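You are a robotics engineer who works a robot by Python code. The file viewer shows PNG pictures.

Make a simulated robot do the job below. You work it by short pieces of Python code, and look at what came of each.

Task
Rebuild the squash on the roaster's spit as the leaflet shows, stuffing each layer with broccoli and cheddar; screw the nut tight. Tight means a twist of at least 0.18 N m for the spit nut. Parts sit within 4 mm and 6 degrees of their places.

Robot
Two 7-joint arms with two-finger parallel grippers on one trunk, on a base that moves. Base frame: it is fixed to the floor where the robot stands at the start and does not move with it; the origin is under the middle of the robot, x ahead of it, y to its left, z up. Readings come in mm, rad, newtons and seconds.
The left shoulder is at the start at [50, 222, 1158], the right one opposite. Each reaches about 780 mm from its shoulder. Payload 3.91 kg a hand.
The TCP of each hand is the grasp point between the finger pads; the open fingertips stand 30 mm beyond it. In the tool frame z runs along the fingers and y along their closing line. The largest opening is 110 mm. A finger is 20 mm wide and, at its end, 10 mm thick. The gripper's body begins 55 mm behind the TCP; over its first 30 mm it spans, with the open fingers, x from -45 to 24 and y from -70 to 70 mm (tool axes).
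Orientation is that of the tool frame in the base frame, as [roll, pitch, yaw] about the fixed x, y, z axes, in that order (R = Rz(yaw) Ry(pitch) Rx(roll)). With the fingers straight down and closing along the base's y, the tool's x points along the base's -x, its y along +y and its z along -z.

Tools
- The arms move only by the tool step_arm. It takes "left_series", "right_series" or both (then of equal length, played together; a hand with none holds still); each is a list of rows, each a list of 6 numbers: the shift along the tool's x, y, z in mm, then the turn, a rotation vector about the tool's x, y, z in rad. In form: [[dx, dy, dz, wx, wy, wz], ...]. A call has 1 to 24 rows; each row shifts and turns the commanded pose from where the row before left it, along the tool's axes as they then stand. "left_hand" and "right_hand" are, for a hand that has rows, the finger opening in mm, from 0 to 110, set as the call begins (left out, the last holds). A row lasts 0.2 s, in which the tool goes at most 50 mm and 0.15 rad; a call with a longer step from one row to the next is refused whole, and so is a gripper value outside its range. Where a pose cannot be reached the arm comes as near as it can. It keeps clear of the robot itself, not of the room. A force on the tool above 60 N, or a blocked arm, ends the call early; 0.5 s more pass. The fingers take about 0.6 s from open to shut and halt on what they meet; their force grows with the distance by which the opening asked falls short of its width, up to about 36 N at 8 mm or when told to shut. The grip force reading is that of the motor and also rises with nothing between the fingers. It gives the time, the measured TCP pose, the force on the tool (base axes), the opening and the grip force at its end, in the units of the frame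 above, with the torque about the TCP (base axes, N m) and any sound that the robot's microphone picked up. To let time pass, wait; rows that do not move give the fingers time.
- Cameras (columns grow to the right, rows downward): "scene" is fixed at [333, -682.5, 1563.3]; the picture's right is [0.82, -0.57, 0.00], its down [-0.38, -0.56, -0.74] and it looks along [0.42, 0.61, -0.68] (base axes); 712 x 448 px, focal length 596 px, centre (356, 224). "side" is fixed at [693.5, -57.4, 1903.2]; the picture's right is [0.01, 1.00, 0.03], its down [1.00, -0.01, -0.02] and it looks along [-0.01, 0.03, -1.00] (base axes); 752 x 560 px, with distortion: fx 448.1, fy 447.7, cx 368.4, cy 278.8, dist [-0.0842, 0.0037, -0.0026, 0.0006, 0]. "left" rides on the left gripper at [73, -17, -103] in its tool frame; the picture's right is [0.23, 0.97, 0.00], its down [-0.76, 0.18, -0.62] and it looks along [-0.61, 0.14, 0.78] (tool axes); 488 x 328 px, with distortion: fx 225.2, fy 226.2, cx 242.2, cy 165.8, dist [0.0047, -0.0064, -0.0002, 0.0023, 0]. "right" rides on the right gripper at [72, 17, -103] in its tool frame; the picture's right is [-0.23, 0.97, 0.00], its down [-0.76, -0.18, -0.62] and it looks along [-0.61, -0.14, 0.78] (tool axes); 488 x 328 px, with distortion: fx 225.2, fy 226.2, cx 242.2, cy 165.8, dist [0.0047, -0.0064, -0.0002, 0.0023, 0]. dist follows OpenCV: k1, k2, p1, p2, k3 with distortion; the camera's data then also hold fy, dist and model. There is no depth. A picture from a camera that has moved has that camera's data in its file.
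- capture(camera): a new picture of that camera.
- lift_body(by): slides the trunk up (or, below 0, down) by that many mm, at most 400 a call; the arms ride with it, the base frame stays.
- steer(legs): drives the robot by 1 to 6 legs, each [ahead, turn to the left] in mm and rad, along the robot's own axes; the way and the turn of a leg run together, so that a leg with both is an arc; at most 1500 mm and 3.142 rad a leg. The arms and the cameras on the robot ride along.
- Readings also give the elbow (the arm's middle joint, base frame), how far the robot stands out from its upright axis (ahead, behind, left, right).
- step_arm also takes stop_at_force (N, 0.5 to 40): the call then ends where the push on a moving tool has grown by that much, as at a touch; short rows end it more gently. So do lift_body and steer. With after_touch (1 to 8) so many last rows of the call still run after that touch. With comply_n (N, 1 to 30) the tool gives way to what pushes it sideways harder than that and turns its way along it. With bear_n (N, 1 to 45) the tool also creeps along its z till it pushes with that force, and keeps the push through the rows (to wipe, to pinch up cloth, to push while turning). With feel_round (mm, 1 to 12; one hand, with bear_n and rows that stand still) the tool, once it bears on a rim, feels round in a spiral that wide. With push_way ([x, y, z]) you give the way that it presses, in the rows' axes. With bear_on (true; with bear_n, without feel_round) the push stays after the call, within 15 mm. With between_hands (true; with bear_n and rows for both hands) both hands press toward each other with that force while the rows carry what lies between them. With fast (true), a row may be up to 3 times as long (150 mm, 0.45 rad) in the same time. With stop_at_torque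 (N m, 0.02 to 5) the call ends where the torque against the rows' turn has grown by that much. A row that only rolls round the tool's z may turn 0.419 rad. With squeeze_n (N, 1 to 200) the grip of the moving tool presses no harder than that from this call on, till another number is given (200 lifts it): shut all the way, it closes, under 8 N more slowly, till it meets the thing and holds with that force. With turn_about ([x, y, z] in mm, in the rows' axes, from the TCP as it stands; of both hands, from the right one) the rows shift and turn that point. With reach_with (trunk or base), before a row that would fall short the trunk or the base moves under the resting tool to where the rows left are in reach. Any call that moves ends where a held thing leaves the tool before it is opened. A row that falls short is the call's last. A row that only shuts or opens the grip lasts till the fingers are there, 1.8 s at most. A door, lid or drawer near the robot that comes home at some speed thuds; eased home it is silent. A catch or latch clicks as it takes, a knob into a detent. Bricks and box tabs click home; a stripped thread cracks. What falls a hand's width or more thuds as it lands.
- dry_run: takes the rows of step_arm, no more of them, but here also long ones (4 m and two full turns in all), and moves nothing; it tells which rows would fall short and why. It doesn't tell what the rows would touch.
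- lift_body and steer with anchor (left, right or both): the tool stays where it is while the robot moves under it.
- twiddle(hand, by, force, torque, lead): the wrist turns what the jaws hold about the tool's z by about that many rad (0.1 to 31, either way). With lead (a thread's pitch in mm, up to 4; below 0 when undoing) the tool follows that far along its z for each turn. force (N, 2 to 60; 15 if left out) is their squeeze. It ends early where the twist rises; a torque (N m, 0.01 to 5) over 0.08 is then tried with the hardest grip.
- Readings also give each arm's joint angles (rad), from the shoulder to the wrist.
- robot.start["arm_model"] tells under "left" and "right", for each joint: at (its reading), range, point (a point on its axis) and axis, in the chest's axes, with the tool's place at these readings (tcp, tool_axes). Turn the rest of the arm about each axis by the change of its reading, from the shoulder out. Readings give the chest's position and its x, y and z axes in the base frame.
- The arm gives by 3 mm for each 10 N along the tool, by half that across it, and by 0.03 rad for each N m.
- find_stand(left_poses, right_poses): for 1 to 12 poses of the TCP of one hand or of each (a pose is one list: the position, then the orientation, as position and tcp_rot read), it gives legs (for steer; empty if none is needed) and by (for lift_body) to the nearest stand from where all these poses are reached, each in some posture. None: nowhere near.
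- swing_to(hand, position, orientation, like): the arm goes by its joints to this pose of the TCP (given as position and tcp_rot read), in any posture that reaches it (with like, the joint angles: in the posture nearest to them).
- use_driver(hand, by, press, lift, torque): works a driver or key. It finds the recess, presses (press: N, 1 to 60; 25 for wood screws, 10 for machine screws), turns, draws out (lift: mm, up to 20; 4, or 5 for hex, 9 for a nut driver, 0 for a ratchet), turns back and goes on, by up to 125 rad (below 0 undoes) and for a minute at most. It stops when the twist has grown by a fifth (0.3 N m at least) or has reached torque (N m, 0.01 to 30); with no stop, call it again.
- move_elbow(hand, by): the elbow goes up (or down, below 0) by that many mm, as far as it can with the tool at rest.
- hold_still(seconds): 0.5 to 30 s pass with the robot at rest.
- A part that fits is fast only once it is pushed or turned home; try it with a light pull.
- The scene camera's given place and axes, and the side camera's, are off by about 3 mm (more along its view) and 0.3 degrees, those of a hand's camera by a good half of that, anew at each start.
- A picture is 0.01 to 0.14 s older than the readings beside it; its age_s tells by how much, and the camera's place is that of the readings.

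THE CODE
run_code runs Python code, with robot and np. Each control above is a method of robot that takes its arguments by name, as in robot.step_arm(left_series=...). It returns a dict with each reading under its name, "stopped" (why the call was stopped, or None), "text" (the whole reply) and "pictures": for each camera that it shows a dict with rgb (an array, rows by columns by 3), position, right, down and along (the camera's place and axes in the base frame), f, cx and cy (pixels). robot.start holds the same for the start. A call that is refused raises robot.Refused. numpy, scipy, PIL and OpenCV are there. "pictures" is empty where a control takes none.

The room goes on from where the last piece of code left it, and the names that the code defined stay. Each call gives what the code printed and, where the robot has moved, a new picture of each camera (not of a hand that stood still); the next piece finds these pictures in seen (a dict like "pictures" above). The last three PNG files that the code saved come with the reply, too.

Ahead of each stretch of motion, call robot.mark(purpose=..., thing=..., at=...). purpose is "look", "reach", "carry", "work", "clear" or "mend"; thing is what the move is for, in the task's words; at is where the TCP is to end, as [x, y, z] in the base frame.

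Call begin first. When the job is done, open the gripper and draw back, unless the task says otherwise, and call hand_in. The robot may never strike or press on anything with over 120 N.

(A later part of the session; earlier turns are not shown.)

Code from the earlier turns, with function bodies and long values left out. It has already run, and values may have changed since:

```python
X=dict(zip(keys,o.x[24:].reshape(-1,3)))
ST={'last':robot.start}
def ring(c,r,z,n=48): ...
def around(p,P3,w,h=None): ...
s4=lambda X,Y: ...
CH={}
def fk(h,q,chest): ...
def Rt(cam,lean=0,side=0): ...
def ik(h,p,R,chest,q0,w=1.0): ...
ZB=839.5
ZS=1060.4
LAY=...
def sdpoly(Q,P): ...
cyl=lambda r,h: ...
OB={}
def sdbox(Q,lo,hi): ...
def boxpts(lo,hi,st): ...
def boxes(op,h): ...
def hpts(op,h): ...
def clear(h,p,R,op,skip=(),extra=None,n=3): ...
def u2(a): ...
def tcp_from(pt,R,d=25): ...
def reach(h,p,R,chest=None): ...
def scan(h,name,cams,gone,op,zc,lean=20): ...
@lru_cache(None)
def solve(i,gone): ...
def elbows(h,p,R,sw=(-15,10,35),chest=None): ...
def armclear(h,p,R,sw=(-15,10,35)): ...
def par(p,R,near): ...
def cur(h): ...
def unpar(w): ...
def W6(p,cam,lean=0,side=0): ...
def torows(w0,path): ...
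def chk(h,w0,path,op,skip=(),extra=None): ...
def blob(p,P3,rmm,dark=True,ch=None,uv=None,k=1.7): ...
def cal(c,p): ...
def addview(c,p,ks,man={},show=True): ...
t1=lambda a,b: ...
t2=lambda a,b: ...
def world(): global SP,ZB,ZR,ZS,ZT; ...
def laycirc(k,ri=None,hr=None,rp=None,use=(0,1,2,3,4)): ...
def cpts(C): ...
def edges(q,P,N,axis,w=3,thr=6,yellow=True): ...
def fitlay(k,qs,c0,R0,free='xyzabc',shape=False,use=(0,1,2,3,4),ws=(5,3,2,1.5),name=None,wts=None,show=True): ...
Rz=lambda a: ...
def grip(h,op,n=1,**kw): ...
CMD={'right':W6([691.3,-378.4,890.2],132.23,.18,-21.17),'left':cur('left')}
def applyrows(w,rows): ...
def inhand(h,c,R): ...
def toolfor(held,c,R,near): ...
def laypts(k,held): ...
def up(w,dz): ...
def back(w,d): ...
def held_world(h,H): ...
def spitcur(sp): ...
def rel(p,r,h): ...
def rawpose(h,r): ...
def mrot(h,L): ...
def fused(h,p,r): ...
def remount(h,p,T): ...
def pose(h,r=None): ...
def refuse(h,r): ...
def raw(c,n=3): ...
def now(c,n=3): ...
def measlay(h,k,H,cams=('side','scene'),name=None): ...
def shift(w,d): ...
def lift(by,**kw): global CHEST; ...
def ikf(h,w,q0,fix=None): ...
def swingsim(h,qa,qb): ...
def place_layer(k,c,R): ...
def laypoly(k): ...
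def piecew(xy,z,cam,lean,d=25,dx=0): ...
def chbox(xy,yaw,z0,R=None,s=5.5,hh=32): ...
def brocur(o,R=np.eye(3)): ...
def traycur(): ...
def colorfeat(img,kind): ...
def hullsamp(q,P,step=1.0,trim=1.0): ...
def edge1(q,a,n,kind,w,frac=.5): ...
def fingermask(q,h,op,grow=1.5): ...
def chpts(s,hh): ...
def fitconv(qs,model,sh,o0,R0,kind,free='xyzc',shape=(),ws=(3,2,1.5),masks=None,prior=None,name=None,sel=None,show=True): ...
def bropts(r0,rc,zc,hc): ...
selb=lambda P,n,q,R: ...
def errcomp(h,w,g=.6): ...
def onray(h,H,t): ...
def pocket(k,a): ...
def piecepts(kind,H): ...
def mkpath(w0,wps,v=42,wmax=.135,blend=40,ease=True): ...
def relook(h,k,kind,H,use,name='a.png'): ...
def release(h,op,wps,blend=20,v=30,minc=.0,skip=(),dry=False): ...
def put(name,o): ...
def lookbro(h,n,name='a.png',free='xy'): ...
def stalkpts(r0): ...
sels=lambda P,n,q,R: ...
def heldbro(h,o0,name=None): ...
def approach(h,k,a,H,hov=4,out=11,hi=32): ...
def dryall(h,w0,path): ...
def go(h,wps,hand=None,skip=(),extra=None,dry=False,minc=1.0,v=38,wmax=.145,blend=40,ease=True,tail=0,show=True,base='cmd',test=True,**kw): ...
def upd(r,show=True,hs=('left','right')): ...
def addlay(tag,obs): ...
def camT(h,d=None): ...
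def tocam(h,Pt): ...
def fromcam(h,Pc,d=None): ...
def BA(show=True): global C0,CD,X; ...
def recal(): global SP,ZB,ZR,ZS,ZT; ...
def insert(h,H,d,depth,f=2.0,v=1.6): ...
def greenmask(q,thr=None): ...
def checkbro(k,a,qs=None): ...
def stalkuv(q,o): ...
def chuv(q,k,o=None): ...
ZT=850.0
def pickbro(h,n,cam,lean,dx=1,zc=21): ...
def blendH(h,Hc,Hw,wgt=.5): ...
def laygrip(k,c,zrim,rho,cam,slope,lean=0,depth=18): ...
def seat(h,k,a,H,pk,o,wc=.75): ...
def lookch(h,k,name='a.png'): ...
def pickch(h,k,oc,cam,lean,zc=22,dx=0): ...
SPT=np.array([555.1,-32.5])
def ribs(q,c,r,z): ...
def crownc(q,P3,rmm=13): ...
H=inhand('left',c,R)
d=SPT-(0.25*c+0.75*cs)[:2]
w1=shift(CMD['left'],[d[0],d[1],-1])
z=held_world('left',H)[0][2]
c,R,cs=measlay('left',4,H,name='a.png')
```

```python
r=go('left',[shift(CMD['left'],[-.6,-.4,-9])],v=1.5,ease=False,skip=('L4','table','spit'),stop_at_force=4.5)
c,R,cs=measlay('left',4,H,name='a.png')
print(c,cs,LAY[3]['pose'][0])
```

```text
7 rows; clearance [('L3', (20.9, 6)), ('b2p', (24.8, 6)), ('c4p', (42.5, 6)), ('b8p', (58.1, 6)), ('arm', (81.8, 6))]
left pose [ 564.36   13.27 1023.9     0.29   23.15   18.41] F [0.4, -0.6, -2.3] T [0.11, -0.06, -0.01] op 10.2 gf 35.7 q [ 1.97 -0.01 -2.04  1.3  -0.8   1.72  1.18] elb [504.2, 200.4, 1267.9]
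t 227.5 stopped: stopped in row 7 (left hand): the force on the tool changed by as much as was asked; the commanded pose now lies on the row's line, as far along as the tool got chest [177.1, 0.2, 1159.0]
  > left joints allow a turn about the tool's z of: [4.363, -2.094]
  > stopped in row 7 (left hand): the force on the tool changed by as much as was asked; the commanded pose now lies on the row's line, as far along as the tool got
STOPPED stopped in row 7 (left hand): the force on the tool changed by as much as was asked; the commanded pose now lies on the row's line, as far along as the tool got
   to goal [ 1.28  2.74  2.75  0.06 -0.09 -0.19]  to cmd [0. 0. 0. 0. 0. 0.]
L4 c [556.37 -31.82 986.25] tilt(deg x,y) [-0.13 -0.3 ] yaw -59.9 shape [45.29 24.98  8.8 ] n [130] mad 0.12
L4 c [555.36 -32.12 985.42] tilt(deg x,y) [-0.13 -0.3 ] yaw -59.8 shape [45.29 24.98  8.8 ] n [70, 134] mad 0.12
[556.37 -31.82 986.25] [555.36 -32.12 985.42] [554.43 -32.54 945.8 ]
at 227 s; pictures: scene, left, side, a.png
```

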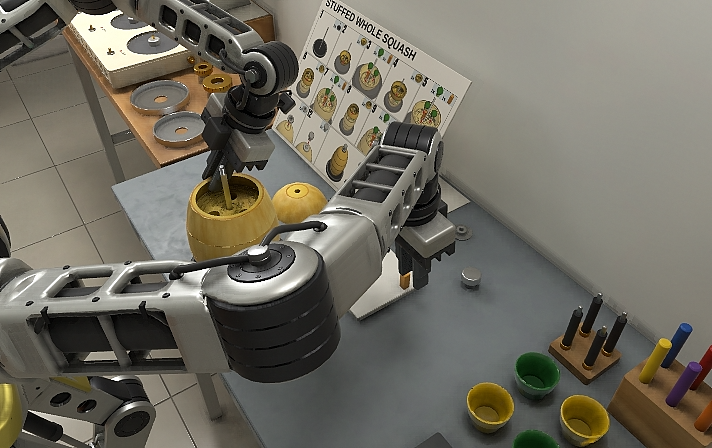

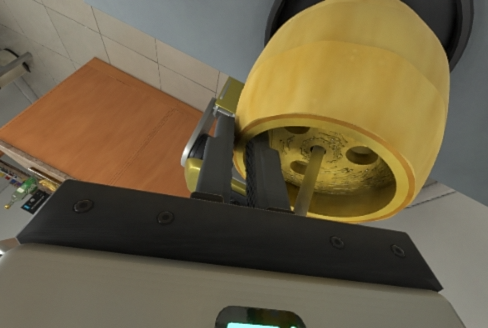

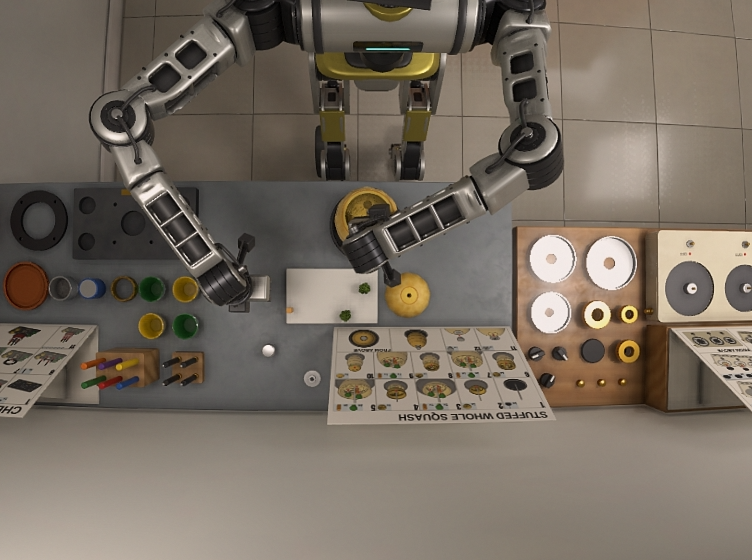

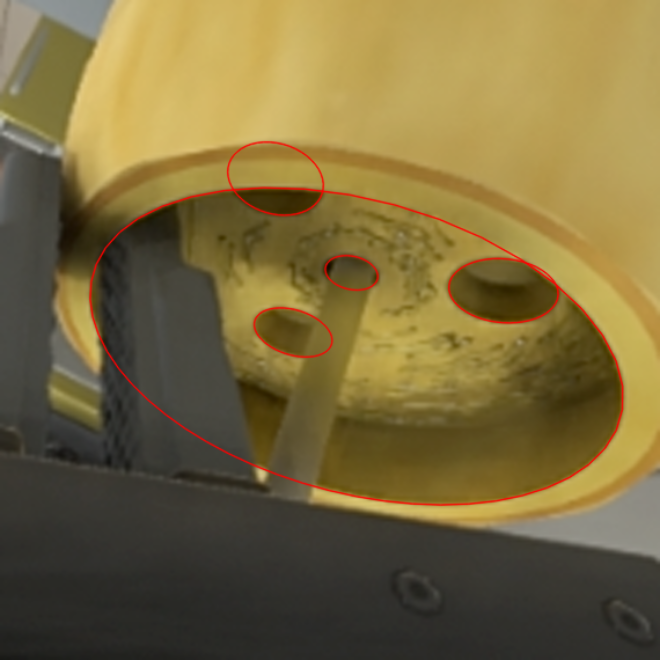

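```python
cc=np.r_[(0.25*c+0.75*cs)[:2],985.8]; place_layer(4,cc,Rz(60)); print(cc)
for h,a,kind,zc,ops in [('left',60,'b',21,(26,31,35)),('right',180,'c',22,(11,17,21)),('right',-60,'b',21,(26,31,35))]:
    pk,b=pocket(4,a); print(h,a,pk,b)
    for lean in (5,0,-3,-6):
        for dx in (0,2,3.5):
            w=piecew(pk[:2],pk[2]-10+zc,b,lean,dx=dx)
            print(' lean',lean,'dx',dx,[clear(h,*unpar(w),op,n=2) for op in ops[::2]], round(reach(h,*unpar(w))), round(armclear(h,*unpar(w))))
```

```text
[555.61 -32.05 985.8 ]
left 60 [568.86  -9.1  985.8 ] 59.99999999999999
 lean 5 dx 0 [[('L4', 1.1), ('spit', 16.5)], [('L4', -0.6), ('spit', 18.5)]] 415 105
 lean 5 dx 2 [[('L4', 1.3), ('spit', 14.9)], [('L4', 0.9), ('spit', 18.0)]] 415 104
 lean 5 dx 3.5 [[('L4', 1.7), ('spit', 13.8)], [('L4', 1.4), ('spit', 17.2)]] 415 104
 lean 0 dx 0 [[('L4', 2.0), ('spit', 14.0)], [('L4', -0.1), ('spit', 15.4)]] 416 100
 lean 0 dx 2 [[('L4', 2.2), ('spit', 12.6)], [('L4', 1.4), ('spit', 15.4)]] 416 99
 lean 0 dx 3.5 [[('L4', 2.8), ('spit', 11.7)], [('L4', 2.0), ('spit', 15.4)]] 416 99
 lean -3 dx 0 [[('L4', 2.5), ('spit', 11.6)], [('L4', 0.3), ('spit', 14.1)]] 417 97
 lean -3 dx 2 [[('L4', 2.8), ('spit', 10.5)], [('L4', 1.8), ('spit', 14.0)]] 417 96
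 lean -3 dx 3.5 [[('L4', 3.5), ('spit', 9.8)], [('L4', 2.3), ('spit', 13.9)]] 417 96
 lean -6 dx 0 [[('L4', 3.0), ('spit', 9.7)], [('L4', 0.7), ('spit', 12.6)]] 418 93
 lean -6 dx 2 [[('L4', 3.5), ('spit', 9.0)], [('L4', 2.3), ('spit', 12.6)]] 418 93
 lean -6 dx 3.5 [[('L4', 4.2), ('spit', 8.6)], [('L4', 2.6), ('spit', 12.8)]] 418 92
right 180 [529.11 -32.05 985.8 ] 180.0
 lean 5 dx 0 [[('L4', 3.1), ('spit', 12.3)], [('L4', 2.1), ('spit', 14.4)]] 346 98
 lean 5 dx 2 [[('L4', 4.6), ('spit', 10.4)], [('L4', 2.6), ('spit', 12.7)]] 348 98
 lean 5 dx 3.5 [[('L4', 5.8), ('spit', 9.0)], [('L4', 3.5), ('spit', 11.5)]] 349 98
 lean 0 dx 0 [[('L4', 4.6), ('spit', 9.5)], [('L4', 3.1), ('spit', 11.9)]] 362 96
 lean 0 dx 2 [[('L4', 6.0), ('spit', 7.8)], [('L4', 3.8), ('spit', 10.5)]] 364 95
 lean 0 dx 3.5 [[('spit', 6.7), ('L4', 7.0)], [('L4', 4.7), ('spit', 9.5)]] 365 95
 lean -3 dx 0 [[('L4', 5.5), ('spit', 6.3)], [('L4', 3.8), ('spit', 9.3)]] 371 94
 lean -3 dx 2 [[('spit', 4.7), ('L4', 6.4)], [('L4', 4.6), ('spit', 8.1)]] 373 94
 lean -3 dx 3.5 [[('spit', 3.8), ('L4', 6.3)], [('L4', 5.4), ('spit', 7.3)]] 374 93
 lean -6 dx 0 [[('spit', 3.3), ('L4', 6.0)], [('L4', 4.5), ('spit', 7.1)]] 381 92
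 lean -6 dx 2 [[('spit', 2.1), ('L4', 5.8)], [('L4', 5.3), ('spit', 6.3)]] 382 92
 lean -6 dx 3.5 [[('spit', 1.5), ('L4', 5.6)], [('L4', 5.6), ('spit', 5.8)]] 384 92
right -60 [568.86 -55.   985.8 ] -60.00000000000001
 lean 5 dx 0 [[('L4', 1.1), ('spit', 15.7)], [('L4', -0.6), ('spit', 18.2)]] 387 104
 lean 5 dx 2 [[('L4', 1.3), ('spit', 14.2)], [('L4', 0.9), ('spit', 17.5)]] 386 103
 lean 5 dx 3.5 [[('L4', 1.7), ('spit', 13.1)], [('L4', 1.4), ('spit', 16.6)]] 386 103
 lean 0 dx 0 [[('L4', 2.0), ('spit', 13.3)], [('L4', -0.1), ('spit', 15.4)]] 385 99
 lean 0 dx 2 [[('L4', 2.2), ('spit', 12.0)], [('L4', 1.4), ('spit', 15.4)]] 385 98
 lean 0 dx 3.5 [[('L4', 2.8), ('spit', 11.1)], [('L4', 2.0), ('spit', 14.9)]] 385 98
 lean -3 dx 0 [[('L4', 2.5), ('spit', 10.9)], [('L4', 0.3), ('spit', 14.1)]] 384 96
 lean -3 dx 2 [[('L4', 2.8), ('spit', 9.9)], [('L4', 1.8), ('spit', 14.0)]] 384 95
 lean -3 dx 3.5 [[('L4', 3.5), ('spit', 9.3)], [('L4', 2.3), ('spit', 13.5)]] 384 95
 lean -6 dx 0 [[('L4', 3.0), ('spit', 9.2)], [('L4', 0.7), ('spit', 12.6)]] 384 92
 lean -6 dx 2 [[('L4', 3.5), ('spit', 8.6)], [('L4', 2.3), ('spit', 12.7)]] 384 92
 lean -6 dx 3.5 [[('L4', 4.2), ('spit', 8.3)], [('L4', 2.6), ('spit', 12.7)]] 384 91
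at 227 s; pictures: none, as the robot has not moved
```

```python
for cam,lean in [(60,-2),(30,-2),(10,-2),(0,-2),(-20,-2)]:
    w=piecew(OB['b1'][0][:2],ZT+21.5,cam,lean,dx=3)
    print(cam,lean,clear('left',*unpar(w),35,skip=('b1',),n=4),round(reach('left',*unpar(w))),round(armclear('left',*unpar(w))))
```

```text
60 -2 [('tray', 16.0), ('L3', 16.9), ('L4', 18.9), ('table', 25.5)] 545 51
30 -2 [('tray', 16.0), ('table', 25.5), ('L3', 27.8), ('L4', 29.3)] 540 52
10 -2 [('tray', 16.0), ('table', 25.5), ('L3', 26.3), ('L4', 27.4)] 537 54
0 -2 [('tray', 16.0), ('table', 25.5), ('L3', 28.4), ('L4', 29.5)] 536 55
-20 -2 [('tray', 16.0), ('table', 25.5), ('L3', 25.7), ('L4', 26.9)] 535 57
at 227 s; pictures: none, as the robot has not moved
```

```python
wb=back(CMD['left'],42)
wH=up(piecew(OB['b1'][0][:2],ZT+21.5,30,-2,dx=3),22)
wm=W6([650,5,1062],12,12,9); wm2=W6([wH[0],wH[1],990],30,-2,0)
release('left',19,[wb],dry=True)
sv=CMD['left'].copy(); CMD['left']=wb
go('left',[wm,wm2,wH],hand=35,dry=True,skip=('b1',))
CMD['left']=sv
```

```text
release clearance [('L4', (2.8, 0)), ('spit', (12.6, 0)), ('L3', (31.7, 0)), ('b2p', (32.8, 0)), ('arm', (92.2, 0))]
10 rows; clearance [('L4', (13.0, 0)), ('spit', (18.4, 0)), ('L3', (31.4, 9)), ('tray', (38.0, 9)), ('b3', (38.8, 9))]
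every row is in reach
at 227 s; pictures: scene, side
```

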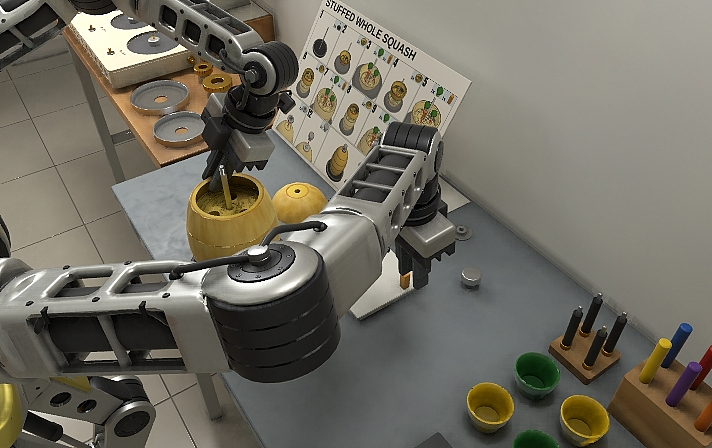

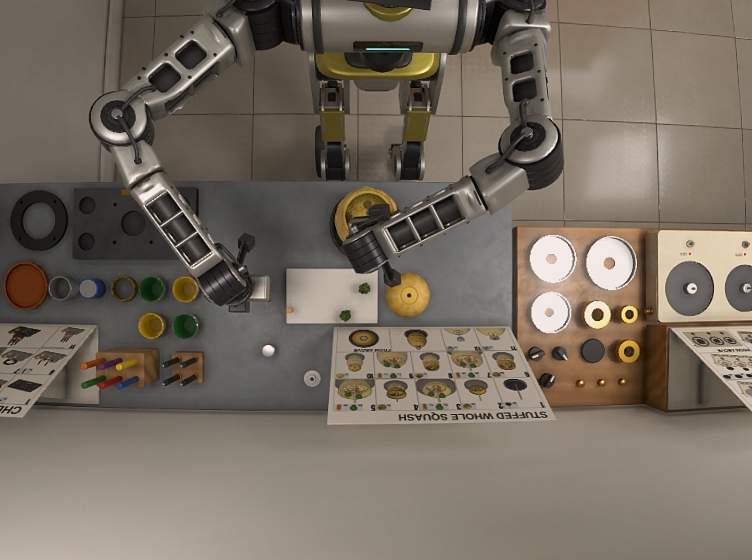

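```python
robot.mark(purpose='clear',thing='fourth squash layer',at=list(map(float,wb[:3])))
r=release('left',19,[wb])
robot.mark(purpose='reach',thing='broccoli',at=list(map(float,up(wH,-22)[:3])))
r=go('left',[wm,wm2,wH],hand=35,skip=('b1',))
ob=lookbro('left','b1')
c,R,_=fitlay(4,[now('side'),now('scene')],cc,Rz(60),'xyzc',ws=(2,1.5,1.5),name='b.png')
```

```text
release clearance [('L4', (2.8, 0)), ('spit', (12.6, 0)), ('L3', (31.7, 0)), ('b2p', (32.8, 0)), ('arm', (92.2, 0))]
left pose [ 580.55    1.39 1061.15    0.23   23.25   18.4 ] F [0.4, -0.4, 0.1] T [-0.01, 0.0, 0.01] op 19.0 gf 0.1 q [ 1.99 -0.07 -2.    1.14 -0.78  1.84  1.13] elb [498.6, 186.6, 1275.8]
t 228.9 stopped: None chest [177.0, 0.1, 1159.0]
  > left joints allow a turn about the tool's z of: [4.189, -2.094]
10 rows; clearance [('L4', (13.0, 0)), ('spit', (18.4, 0)), ('L3', (31.4, 9)), ('tray', (38.0, 9)), ('b3', (38.8, 9))]
left pose [698.84 -40.56 916.27  29.89  -2.23   0.07] F [0.6, 0.1, 0.1] T [0.02, 0.01, -0.04] op 35.1 gf 0.1 q [ 1.75 -0.14 -2.16  0.95 -1.07  1.2   1.47] elb [515.2, 166.5, 1202.3]
t 231.1 stopped: None chest [177.0, 0.2, 1159.0]
  > left joints allow a turn about the tool's z of: [4.538, -1.571]
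   to goal [ 0.02 -1.92 -2.15 -0.11 -0.23  0.07]  to cmd [ 0.02 -1.92 -2.15 -0.11 -0.23  0.07]
b o [701.83 -38.91 849.99] tilt [0. 0.] yaw 0.0 shape [ 7.  13.3 20.   9. ] n [43] mad 0.52
  vs model [-0.34 -2.2   0.  ]
L4 c [555.32 -32.13 985.15] tilt(deg x,y) [0. 0.] yaw 60.4 shape [45.29 24.98  8.8 ] n [172, 145] mad 0.11
at 231 s; pictures: scene, left, side, a.png, b.png
```

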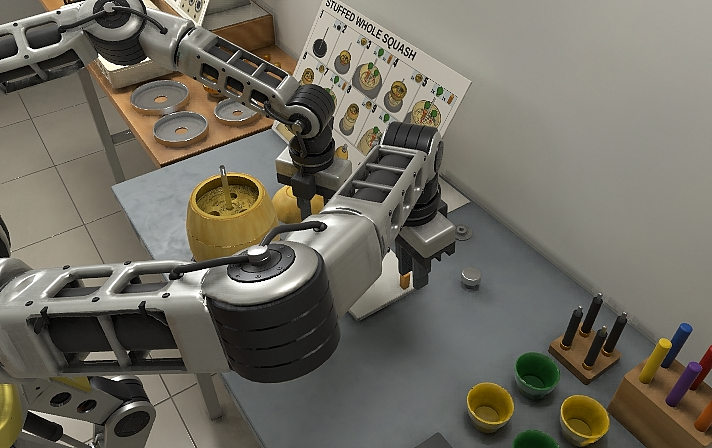

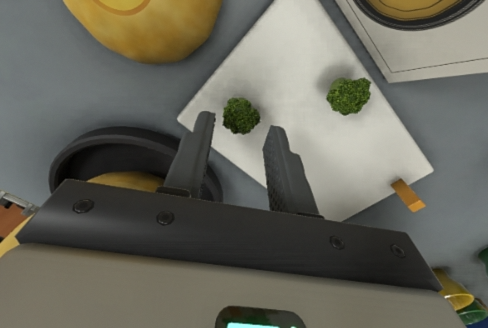

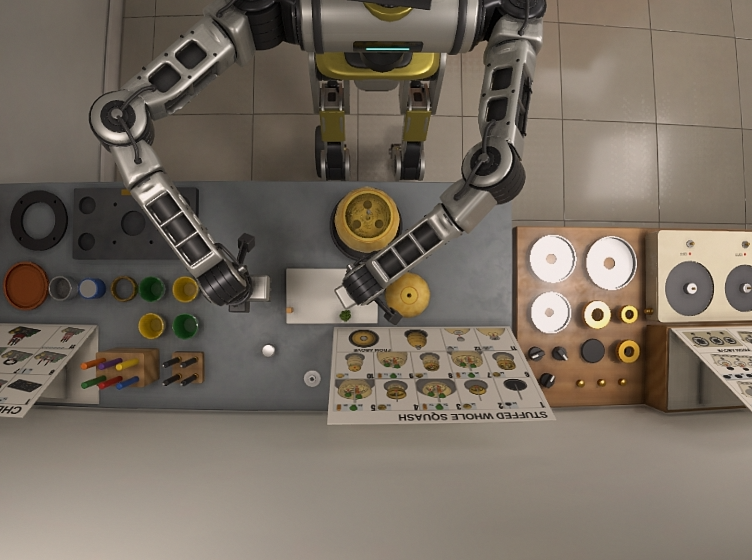

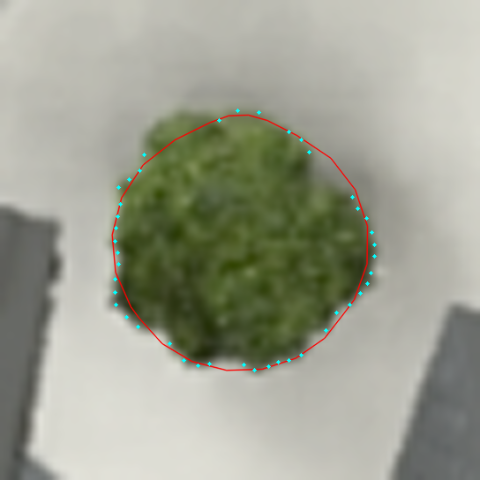

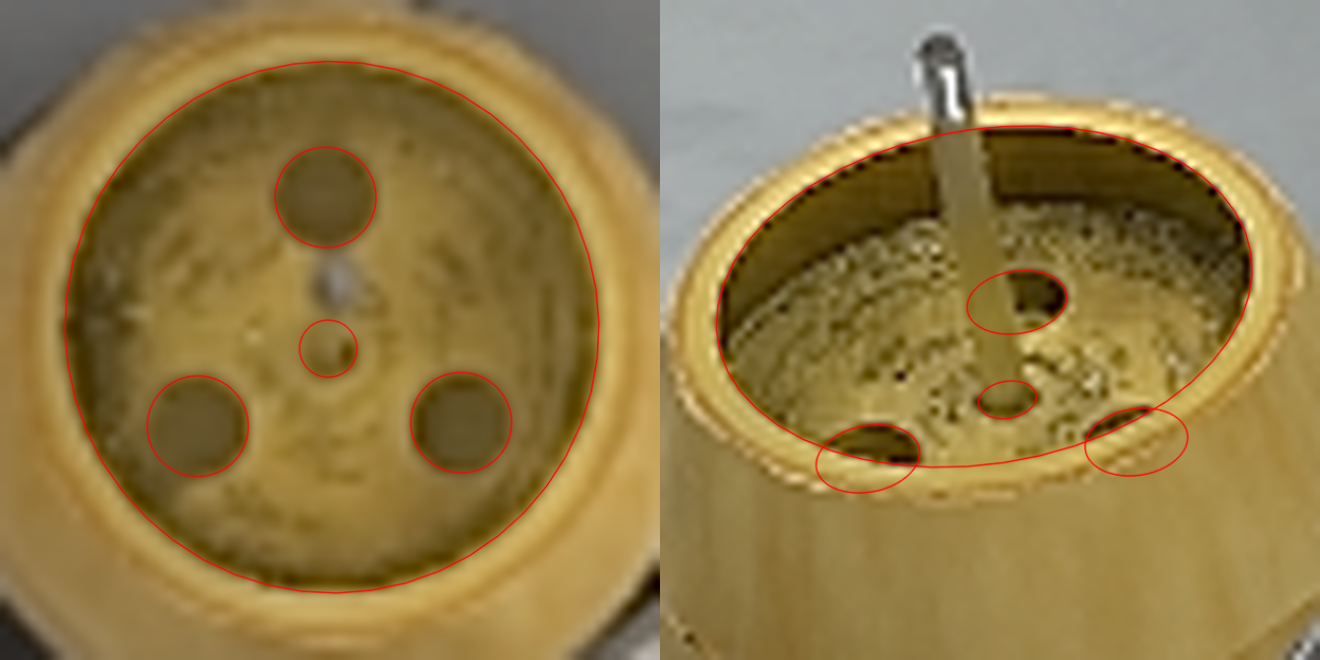

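```python
place_layer(4,np.r_[c[:2],985.6],R)
Hc,Hw=pickbro('left','b1',30,-2,dx=3,zc=21.5)
```

```text
b o [701.88 -38.92 849.99] tilt [0. 0.] yaw 0.0 shape [ 7.  13.3 20.   9. ] n [42] mad 0.5
  vs model [-0.29 -2.21  0.  ]
4 rows; clearance [('tray', (17.2, 3)), ('table', (26.7, 3)), ('L3', (27.8, 3)), ('L4', (29.4, 3)), ('b3', (36.7, 0))]
left pose [699.4  -39.93 896.64  29.86  -2.19   0.05] F [-0.3, 0.1, -0.2] T [0.01, 0.0, 0.01] op 35.1 gf 0.1 q [ 1.71 -0.15 -2.18  0.93 -1.09  1.17  1.47] elb [516.9, 162.8, 1189.1]
t 232.2 stopped: None chest [177.0, 0.3, 1159.0]
  > left joints allow a turn about the tool's z of: [4.538, -1.571]
   to goal [ 0.75 -1.33 -0.97 -0.14 -0.19  0.05]  to cmd [ 0.75 -1.33 -0.97 -0.14 -0.19  0.05]
b o [702.36 -38.95 849.99] tilt [0. 0.] yaw 0.0 shape [7.] n [15] mad 0.33
left pose [698.21 -40.12 896.76  29.83  -2.33   0.04] F [0.7, -0.6, -0.5] T [0.02, 0.02, 0.0] op 27.1 gf 9.7 q [ 1.71 -0.15 -2.18  0.93 -1.09  1.17  1.47] elb [519.3, 162.0, 1187.6]
t 233.2 stopped: None chest [177.0, 0.3, 1159.0]
  > left joints allow a turn about the tool's z of: [4.538, -1.571]
b o [700.25 -37.9  849.99] tilt [0. 0.] yaw 0.0 shape [ 7.  13.3 20.   9. ] n [37] mad 0.62
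b o [702.13 -38.99 849.99] tilt [0. 0.] yaw 0.0 shape [7.] n [14] mad 0.36
in hand by camera [ 2.05  1.01 46.89] by world [ 3.22 -0.95 46.94]
at 233 s; pictures: scene, left, side, a.png
```

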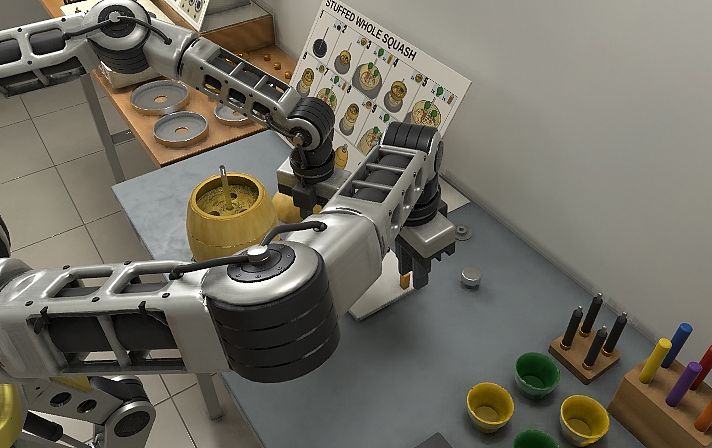

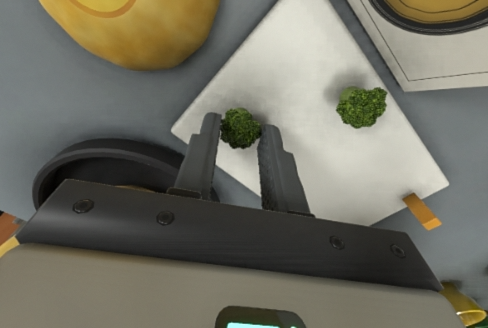

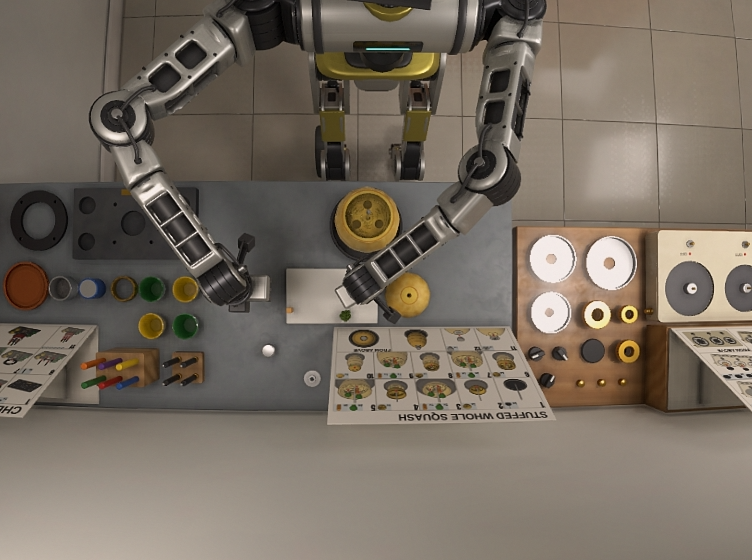

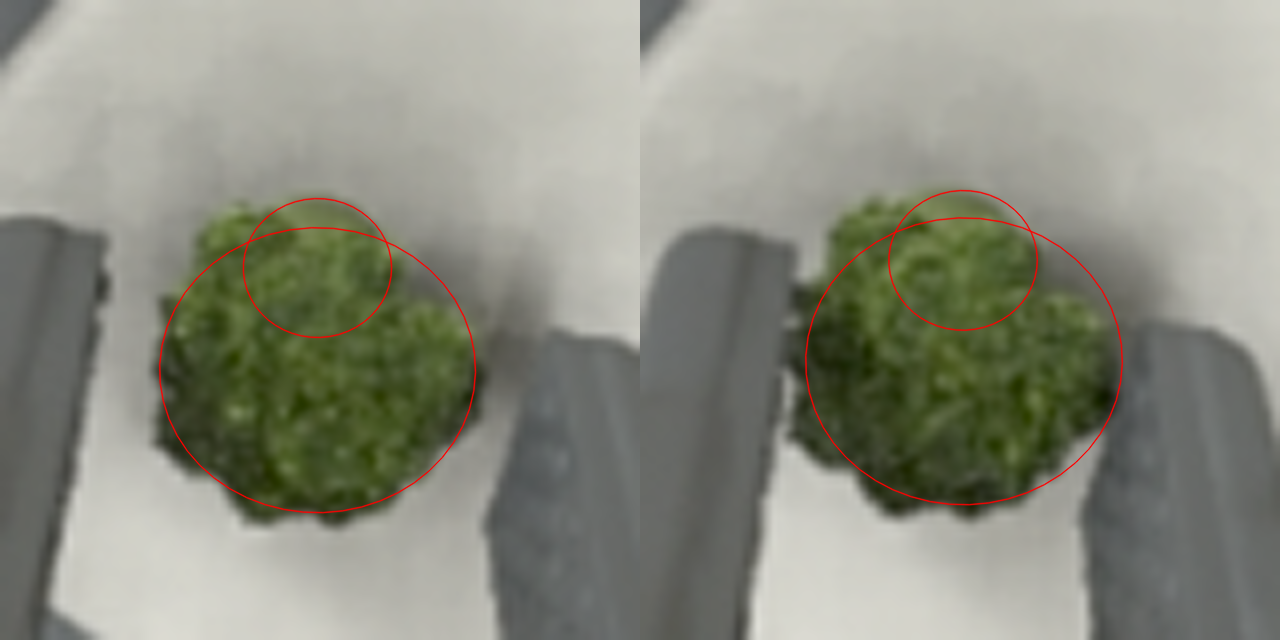

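```python
H=(np.array([2.2,0.25,46.9]),Hc[1]); ex=piecepts('b',H)
wP,w3=approach('left',4,60,H,hov=4,out=0,hi=38); print(wP,w3)
w0=CMD['left']; w1=W6([w0[0]-8,w0[1]+2,1000],38,-2,0); w2=W6([640,-15,w3[2]+14],50,-2,0); w3b=up(w3,8)
p=go('left',[w1,w2,w3b,wP],dry=True,extra=ex,skip=('tray',),blend=[40,40,14])
print(clear('left',*unpar(wP),27,extra=ex),clear('left',*unpar(up(wP,-14)),27),clear('left',*unpar(up(wP,-14)),32))
```

```text
[ 566.18  -12.55 1036.37   60.44   -2.33    0.04] [ 566.18  -12.55 1074.37   60.44   -2.33    0.04]
12 rows; clearance [('L4', (4.0, 11)), ('spit', (8.7, 9)), ('table', (22.7, 0)), ('b2p', (24.7, 11)), ('L3', (28.9, 0))]
every row is in reach
[('L4', 4.0), ('spit', 8.7), ('b2p', 24.7)] [('L4', 3.7), ('spit', 10.5), ('L3', 27.1)] [('L4', 3.2), ('spit', 12.7), ('L3', 26.3)]
at 233 s; pictures: scene, side
```

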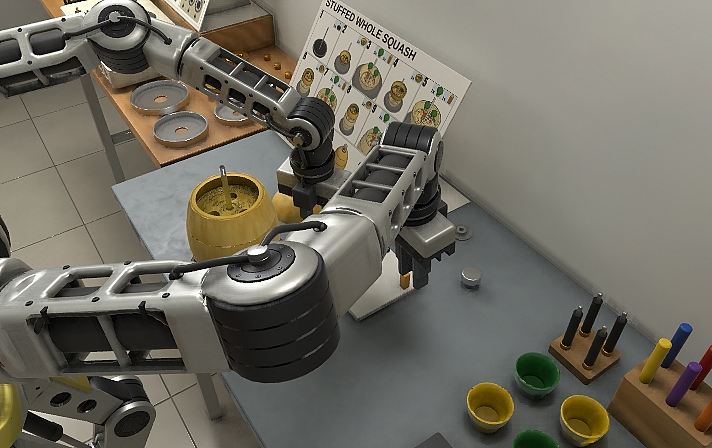

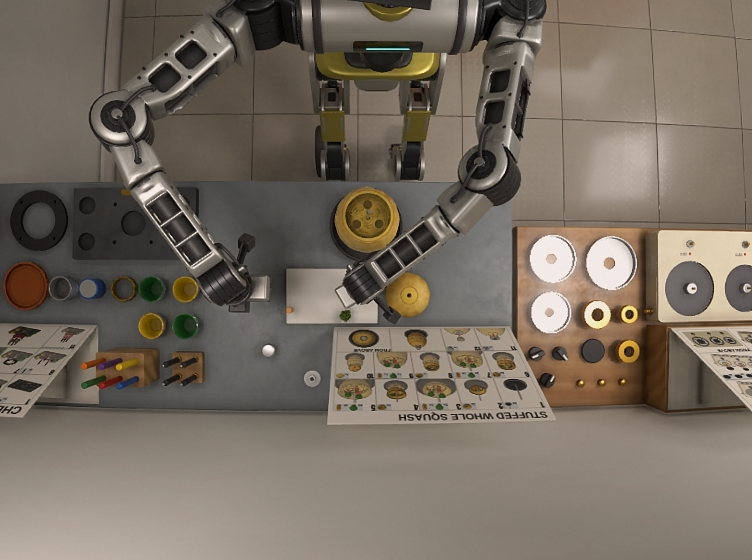

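```python
robot.mark(purpose='carry',thing='broccoli',at=list(map(float,up(wP,-14)[:3])))
r=go('left',[up(w0,25),w1,w2,w3b,wP],extra=ex,skip=('tray',),blend=[12,40,40,14],v=34,tail=1)
q,o,R,pk=relook('left',4,'b',H,use=(0,1,2,3,4))
```

```text
14 rows; clearance [('L4', (4.0, 12)), ('spit', (8.7, 9)), ('table', (21.4, 0)), ('b2p', (24.7, 12)), ('L3', (29.4, 0))]
left pose [ 565.89  -13.7  1037.13   60.23   -2.5    -0.09] F [-0.1, 0.0, 0.0] T [0.01, -0.02, -0.03] op 27.1 gf 10.1 q [ 2.25  0.07 -2.1   1.69 -0.91  1.16  2.33] elb [464.8, 226.1, 1339.8]
t 236.1 stopped: None chest [177.0, 0.3, 1159.0]
  > left joints allow a turn about the tool's z of: [5.411, -1.222]
   to goal [-0.3  -1.15  0.76 -0.21 -0.17 -0.13]  to cmd [-0.3  -1.15  0.76 -0.21 -0.17 -0.13]
L4 c [556.57 -32.23 986.49] tilt(deg x,y) [0. 0.] yaw 60.3 shape [45.29 24.98  8.8 ] n [68] mad 0.12
piece [568.28 -10.18 990.37] tilt [-0.2  -0.08] pocket [569.68  -9.2  986.49] pocket-piece [ 1.4   0.98 -3.88]
at 236 s; pictures: scene, left, side, a.png
```

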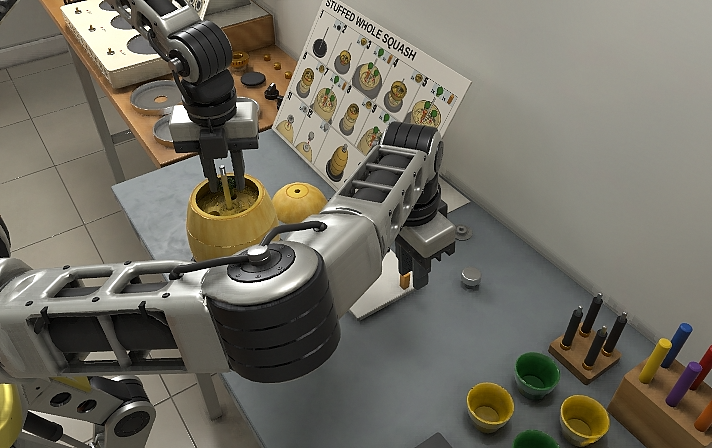

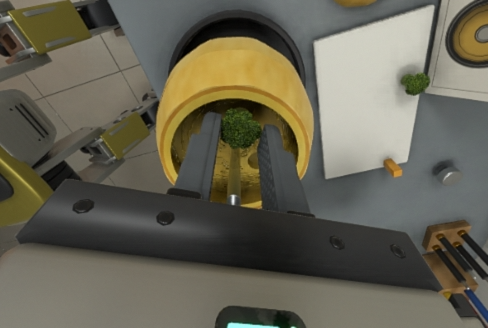

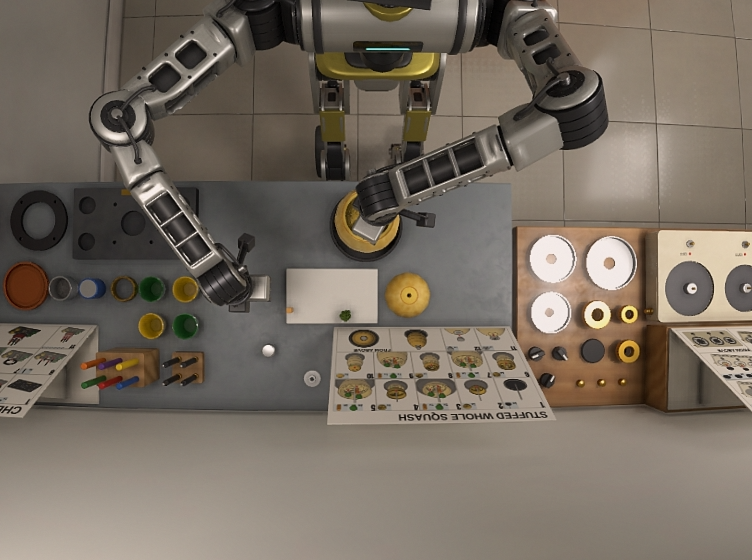

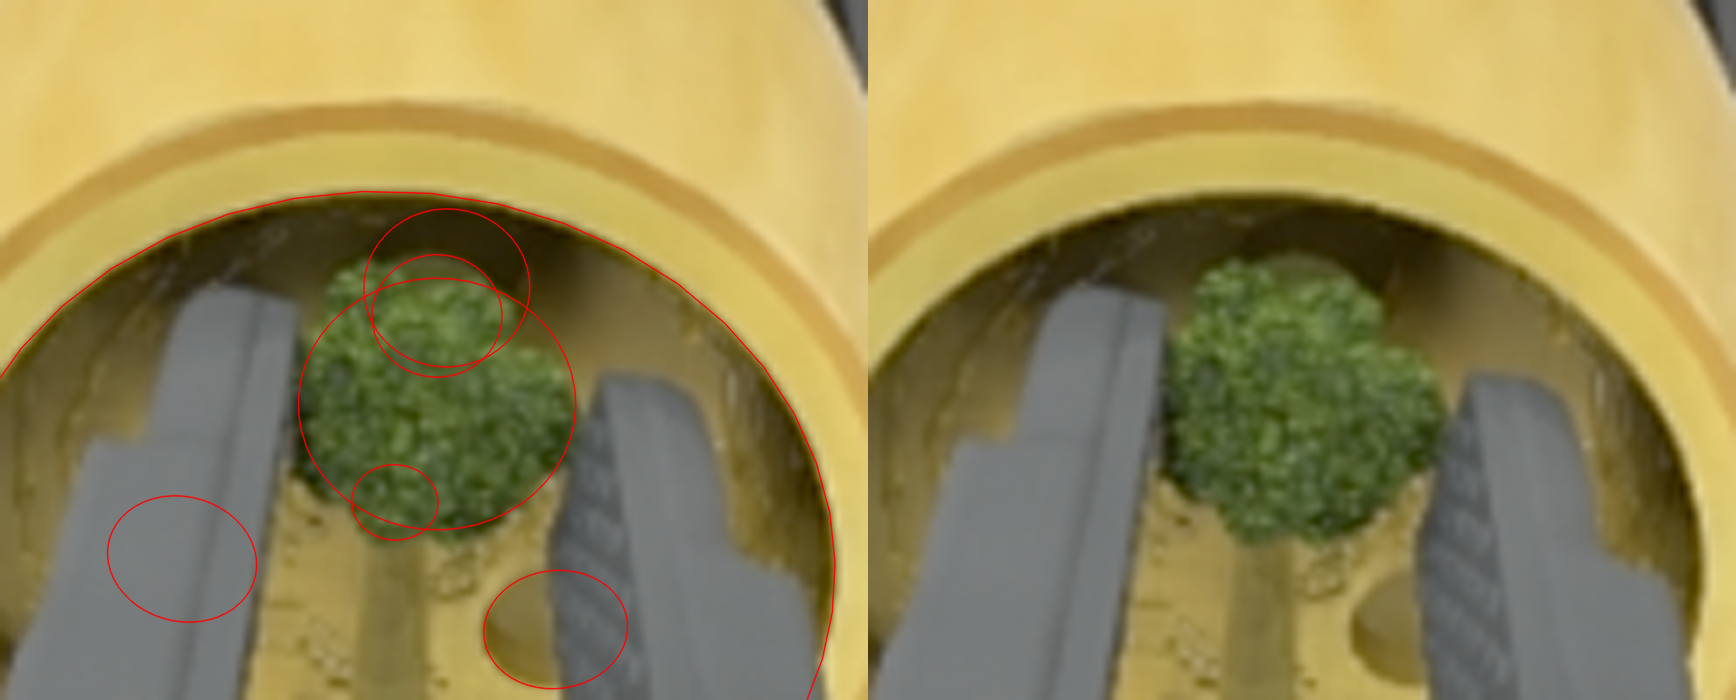

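```python
H=(np.array([2.2,0.65,46.9]),H[1]); o,R=held_world('left',H)
o,ok=seat('left',4,60,H,pk,o,wc=.8); print(ok)
```

```text
correction [ 0.8   1.2  -3.88]
left pose [ 566.9   -12.73 1021.48   60.15   -2.59   -0.12] F [0.6, 0.6, 0.3] T [0.02, -0.02, -0.01] op 27.1 gf 9.6 q [ 2.22  0.06 -2.13  1.7  -0.93  1.13  2.34] elb [469.0, 226.8, 1332.5]
t 239.0 stopped: stopped in row 11 (left hand): the force on the tool changed by as much as was asked; the commanded pose now lies on the row's line, as far along as the tool got chest [176.9, 0.3, 1159.0]
  > left joints allow a turn about the tool's z of: [5.411, -1.047]
  > stopped in row 11 (left hand): the force on the tool changed by as much as was asked; the commanded pose now lies on the row's line, as far along as the tool got
piece [569.7   -9.36 974.73] depth 11.8 off [ 0.02 -0.16]
True
at 239 s; pictures: scene, left, side
```

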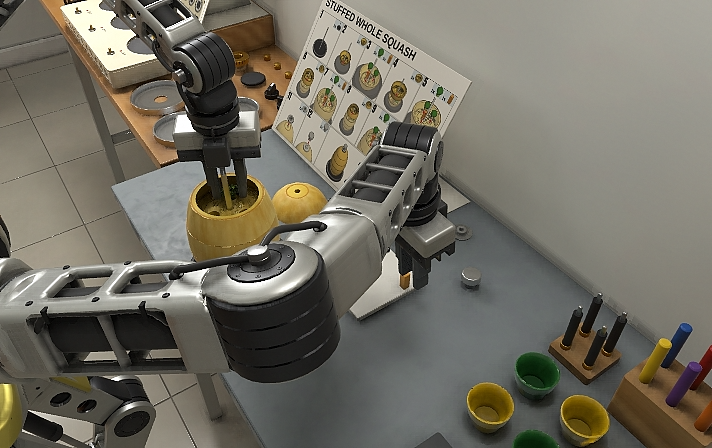

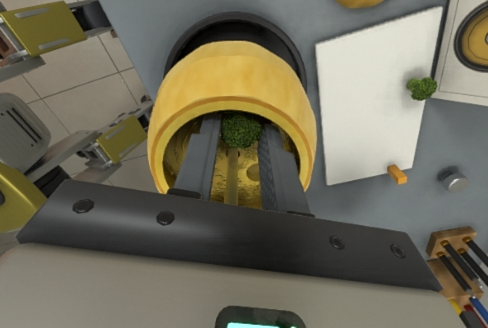

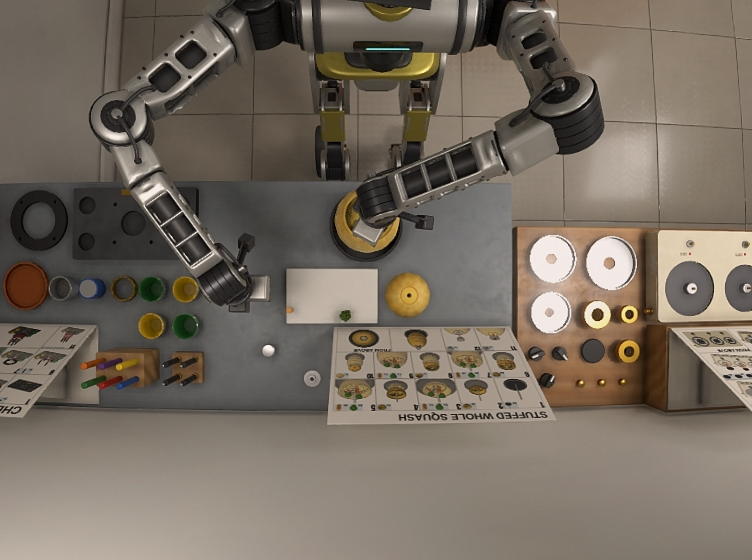

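```python
put('b1',o)
wb=up(CMD['left'],38)
release('left',31.5,[wb],dry=True,skip=('b1p',))
print(X['lidc'], OB['lid'])
for cam in (18,33,48,63):
    w=W6([719.3,64.7,ZB+31.5],cam); print(cam,clear('left',*unpar(w),110,n=5),round(reach('left',*unpar(w))))
wl=W6([719.3,64.7,ZB+31.5+50],48)
sv=CMD['left'].copy(); CMD['left']=wb
go('left',[shift(wb,[14,22,24]),W6([690,60,1060],52),wl],hand=110,dry=True,blend=[15,50])
CMD['left']=sv
print(CH, OB['c3'][0])
for lean in (0,3,5):
    w=piecew(OB['c3'][0][:2],ZT+22,179,lean,dx=1); print(lean,clear('right',*unpar(w),21,skip=('c3',)),round(reach('right',*unpar(w))))
print(ST['last']['text'])
```

```text
release clearance [('L4', (2.8, 0)), ('spit', (15.0, 0)), ('L3', (33.5, 0)), ('b2p', (37.2, 0)), ('arm', (104.5, 0))]
[719.26  64.72 874.21] (array([719.12,  64.84, 840.42]), array([[ 0.  ,  0.  ],
       [53.5 ,  0.  ],
       [50.65,  6.8 ],
       [46.77, 13.6 ],
       [41.1 , 20.4 ],
       [32.92, 27.2 ],
       [21.5 , 34.  ],
       [ 0.  , 34.  ]]))
18 [('table', 1.5), ('lid', 1.9), ('tray', 6.8), ('leaflet', 34.3)] 525
33 [('table', 1.5), ('lid', 1.8), ('tray', 11.7), ('leaflet', 28.8)] 525
48 [('table', 1.5), ('lid', 1.8), ('leaflet', 17.7), ('tray', 20.8)] 525
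63 [('table', 1.5), ('lid', 1.8), ('leaflet', 10.4), ('tray', 33.3)] 525
11 rows; clearance [('L4', (27.1, 0)), ('lid', (32.8, 10)), ('spit', (35.6, 0)), ('leaflet', (39.2, 10)), ('b1p', (43.2, 0))]
every row is in reach
{1: (array([669.28, -40.55]), np.float64(-13.523300471461267)), 2: (array([ 713.15, -132.94]), -15.6), 4: (array([ 773.47, -183.71]), np.float64(7.969035968671331)), 3: (array([ 751.89, -211.36]), np.float64(-0.9914542950228377))} [ 750.65 -210.9   850.15]
0 [('tray', 17.0), ('table', 26.4), ('leaflet', 80.3)] 529
3 [('tray', 16.5), ('table', 26.0), ('leaflet', 83.8)] 518
5 [('tray', 16.2), ('table', 25.7), ('leaflet', 86.2)] 511
t: 239.0
left_position: [566.9, -13.1, 1022.0]
left_tcp_rot: [3.14, -0.045, 1.049]
left_wrist_force: [0.6, 0.6, 0.3]
left_wrist_torque: [0.02, -0.02, -0.01]
left_opening: 27.1
left_gripper_force: 9.6
left_joint angles: [2.225, 0.063, -2.126, 1.696, -0.934, 1.126, 2.339]
left_elbow: [469.0, 226.8, 1332.5]
right_position: [704.9, -276.4, 985.5]
right_tcp_rot: [-3.138, 0.092, 3.128]
right_wrist_force: [0.7, -0.2, -0.3]
right_wrist_torque: [0.01, 0.02, 0.0]
right_opening: 20.8
right_gripper_force: 0.0
right_joint angles: [1.89, 0.787, -2.011, 1.457, -1.379, 1.321, -2.515]
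right_elbow: [441.4, -419.6, 1219.1]
left joints allow a turn about the tool's z of: [5.411, -1.047]
trunk travel left (down, up): [-401.0, 81.0]
robot x, y, heading: [174.7, 0.3, -0.001]
stands out: [567.0, 293.0, 293.0, 491.0]
chest position: [176.9, 0.3, 1159.0]
chest axes: [[1.0, 0.0014, 0.0], [-0.0014, 1.0, 0.0], [0.0, 0.0, 1.0]]
stopped in row 11 (left hand): the force on the tool changed by as much as was asked; the commanded pose now lies on the row's line, as far along as the tool got
at 239 s; pictures: scene, side
```

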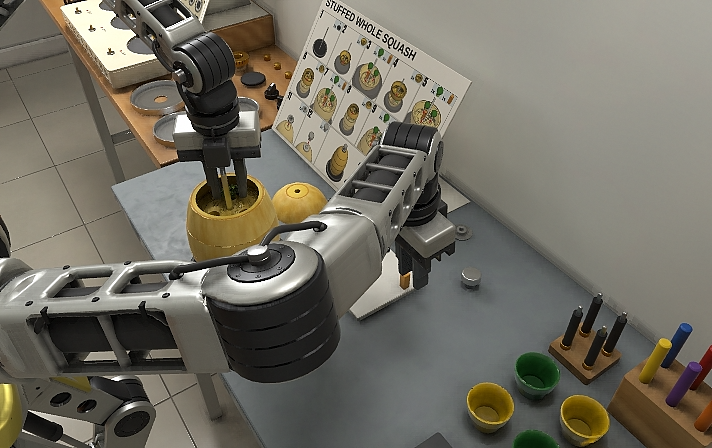

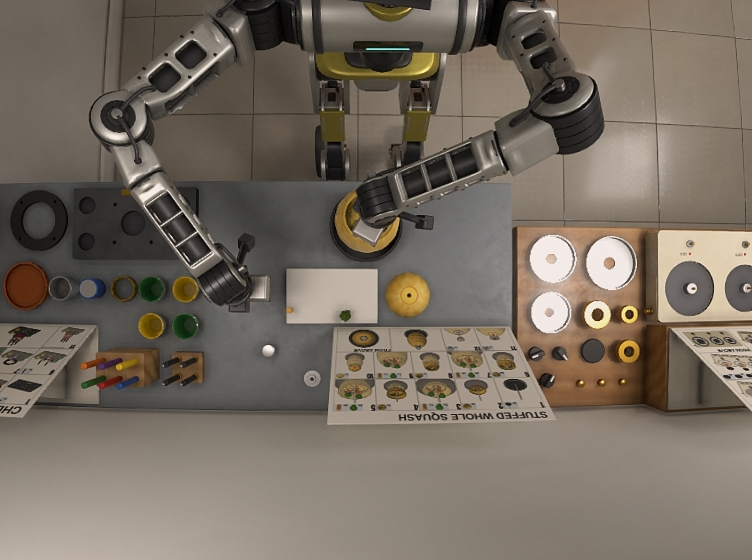

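```python
robot.mark(purpose='clear',thing='broccoli',at=list(map(float,wb[:3])))
r=release('left',31.5,[wb],skip=('b1p',),v=24)
wl=W6([716,88,ZB+31.5+70],48)
robot.mark(purpose='reach',thing='squash lid',at=[719.3,64.7,ZB+31.5])
r=go('left',[shift(wb,[14,22,24]),W6([680,75,1060],52),wl],hand=110,blend=[15,50])
wH=up(piecew(OB['c3'][0][:2],ZT+22,179,2,dx=1),24)
robot.mark(purpose='reach',thing='cheddar',at=list(map(float,up(wH,-24)[:3])))
r=go('right',[W6([wH[0]-6,wH[1]-8,960],179,3),wH],skip=('c3',),blend=25)
oc,yaw=lookch('right',3)
checkbro(4,60)
```

```text
release clearance [('L4', (2.4, 1)), ('spit', (14.8, 0)), ('L3', (30.8, 0)), ('b2p', (34.3, 0)), ('arm', (101.8, 0))]
left pose [ 566.32  -12.24 1059.58   60.16   -2.59   -0.14] F [-0.3, -0.6, -1.1] T [0.02, -0.02, -0.01] op 32.2 gf 0.0 q [ 2.28  0.09 -2.08  1.67 -0.88  1.21  2.31] elb [459.2, 231.2, 1346.9]
t 240.5 stopped: None chest [176.9, 0.3, 1159.0]
  > left joints allow a turn about the tool's z of: [5.411, -1.222]
11 rows; clearance [('L4', (26.6, 0)), ('spit', (37.4, 0)), ('lid', (40.9, 10)), ('b1p', (44.4, 0)), ('leaflet', (52.2, 10))]
left pose [716.26  87.72 940.66  48.01   0.32  -0.05] F [0.1, -0.6, 0.0] T [-0.03, -0.01, 0.03] op 110.2 gf 0.0 q [ 1.85  0.21 -2.19  1.19 -1.07  1.19  1.63] elb [515.5, 269.2, 1227.8]
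t 243.1 stopped: None chest [177.0, 0.4, 1159.0]
  > left joints allow a turn about the tool's z of: [4.712, -1.396]
   to goal [ 0.26 -0.28 -1.43  0.01  0.32 -0.05]  to cmd [ 0.26 -0.28 -1.43  0.01  0.32 -0.05]
7 rows; clearance [('tray', (40.7, 6)), ('table', (50.1, 6)), ('leaflet', (92.8, 6)), ('arm', (196.5, 6))]
right pose [ 749.4  -210.87  921.47  179.18    2.23    0.14] F [-0.2, 0.4, -0.9] T [0.01, -0.02, 0.02] op 20.8 gf 0.1 q [ 1.69  0.49 -1.98  1.12 -1.34  1.27 -2.55] elb [494.8, -344.8, 1181.4]
t 244.8 stopped: None chest [176.9, 0.2, 1159.0]
  > right joints allow a turn about the tool's z of: [5.585, -0.349]
   to goal [-1.38  0.03  0.42  0.18  0.23  0.14]  to cmd [-1.38  0.03  0.42  0.18  0.23  0.14]
c o [ 749.4  -210.34  850.15] tilt [0. 0.] yaw 0.5 shape [ 5.55 30.4 ] n [69] mad 0.14
  vs model [-1.25  0.55  0.  ] -0.9914542950228377
crown [567.94  -9.   995.6 ] r 12.2 off pocket [-0.46  0.09] radial -0.14904453410439253
at 245 s; pictures: scene, right, left, side, a.png
```

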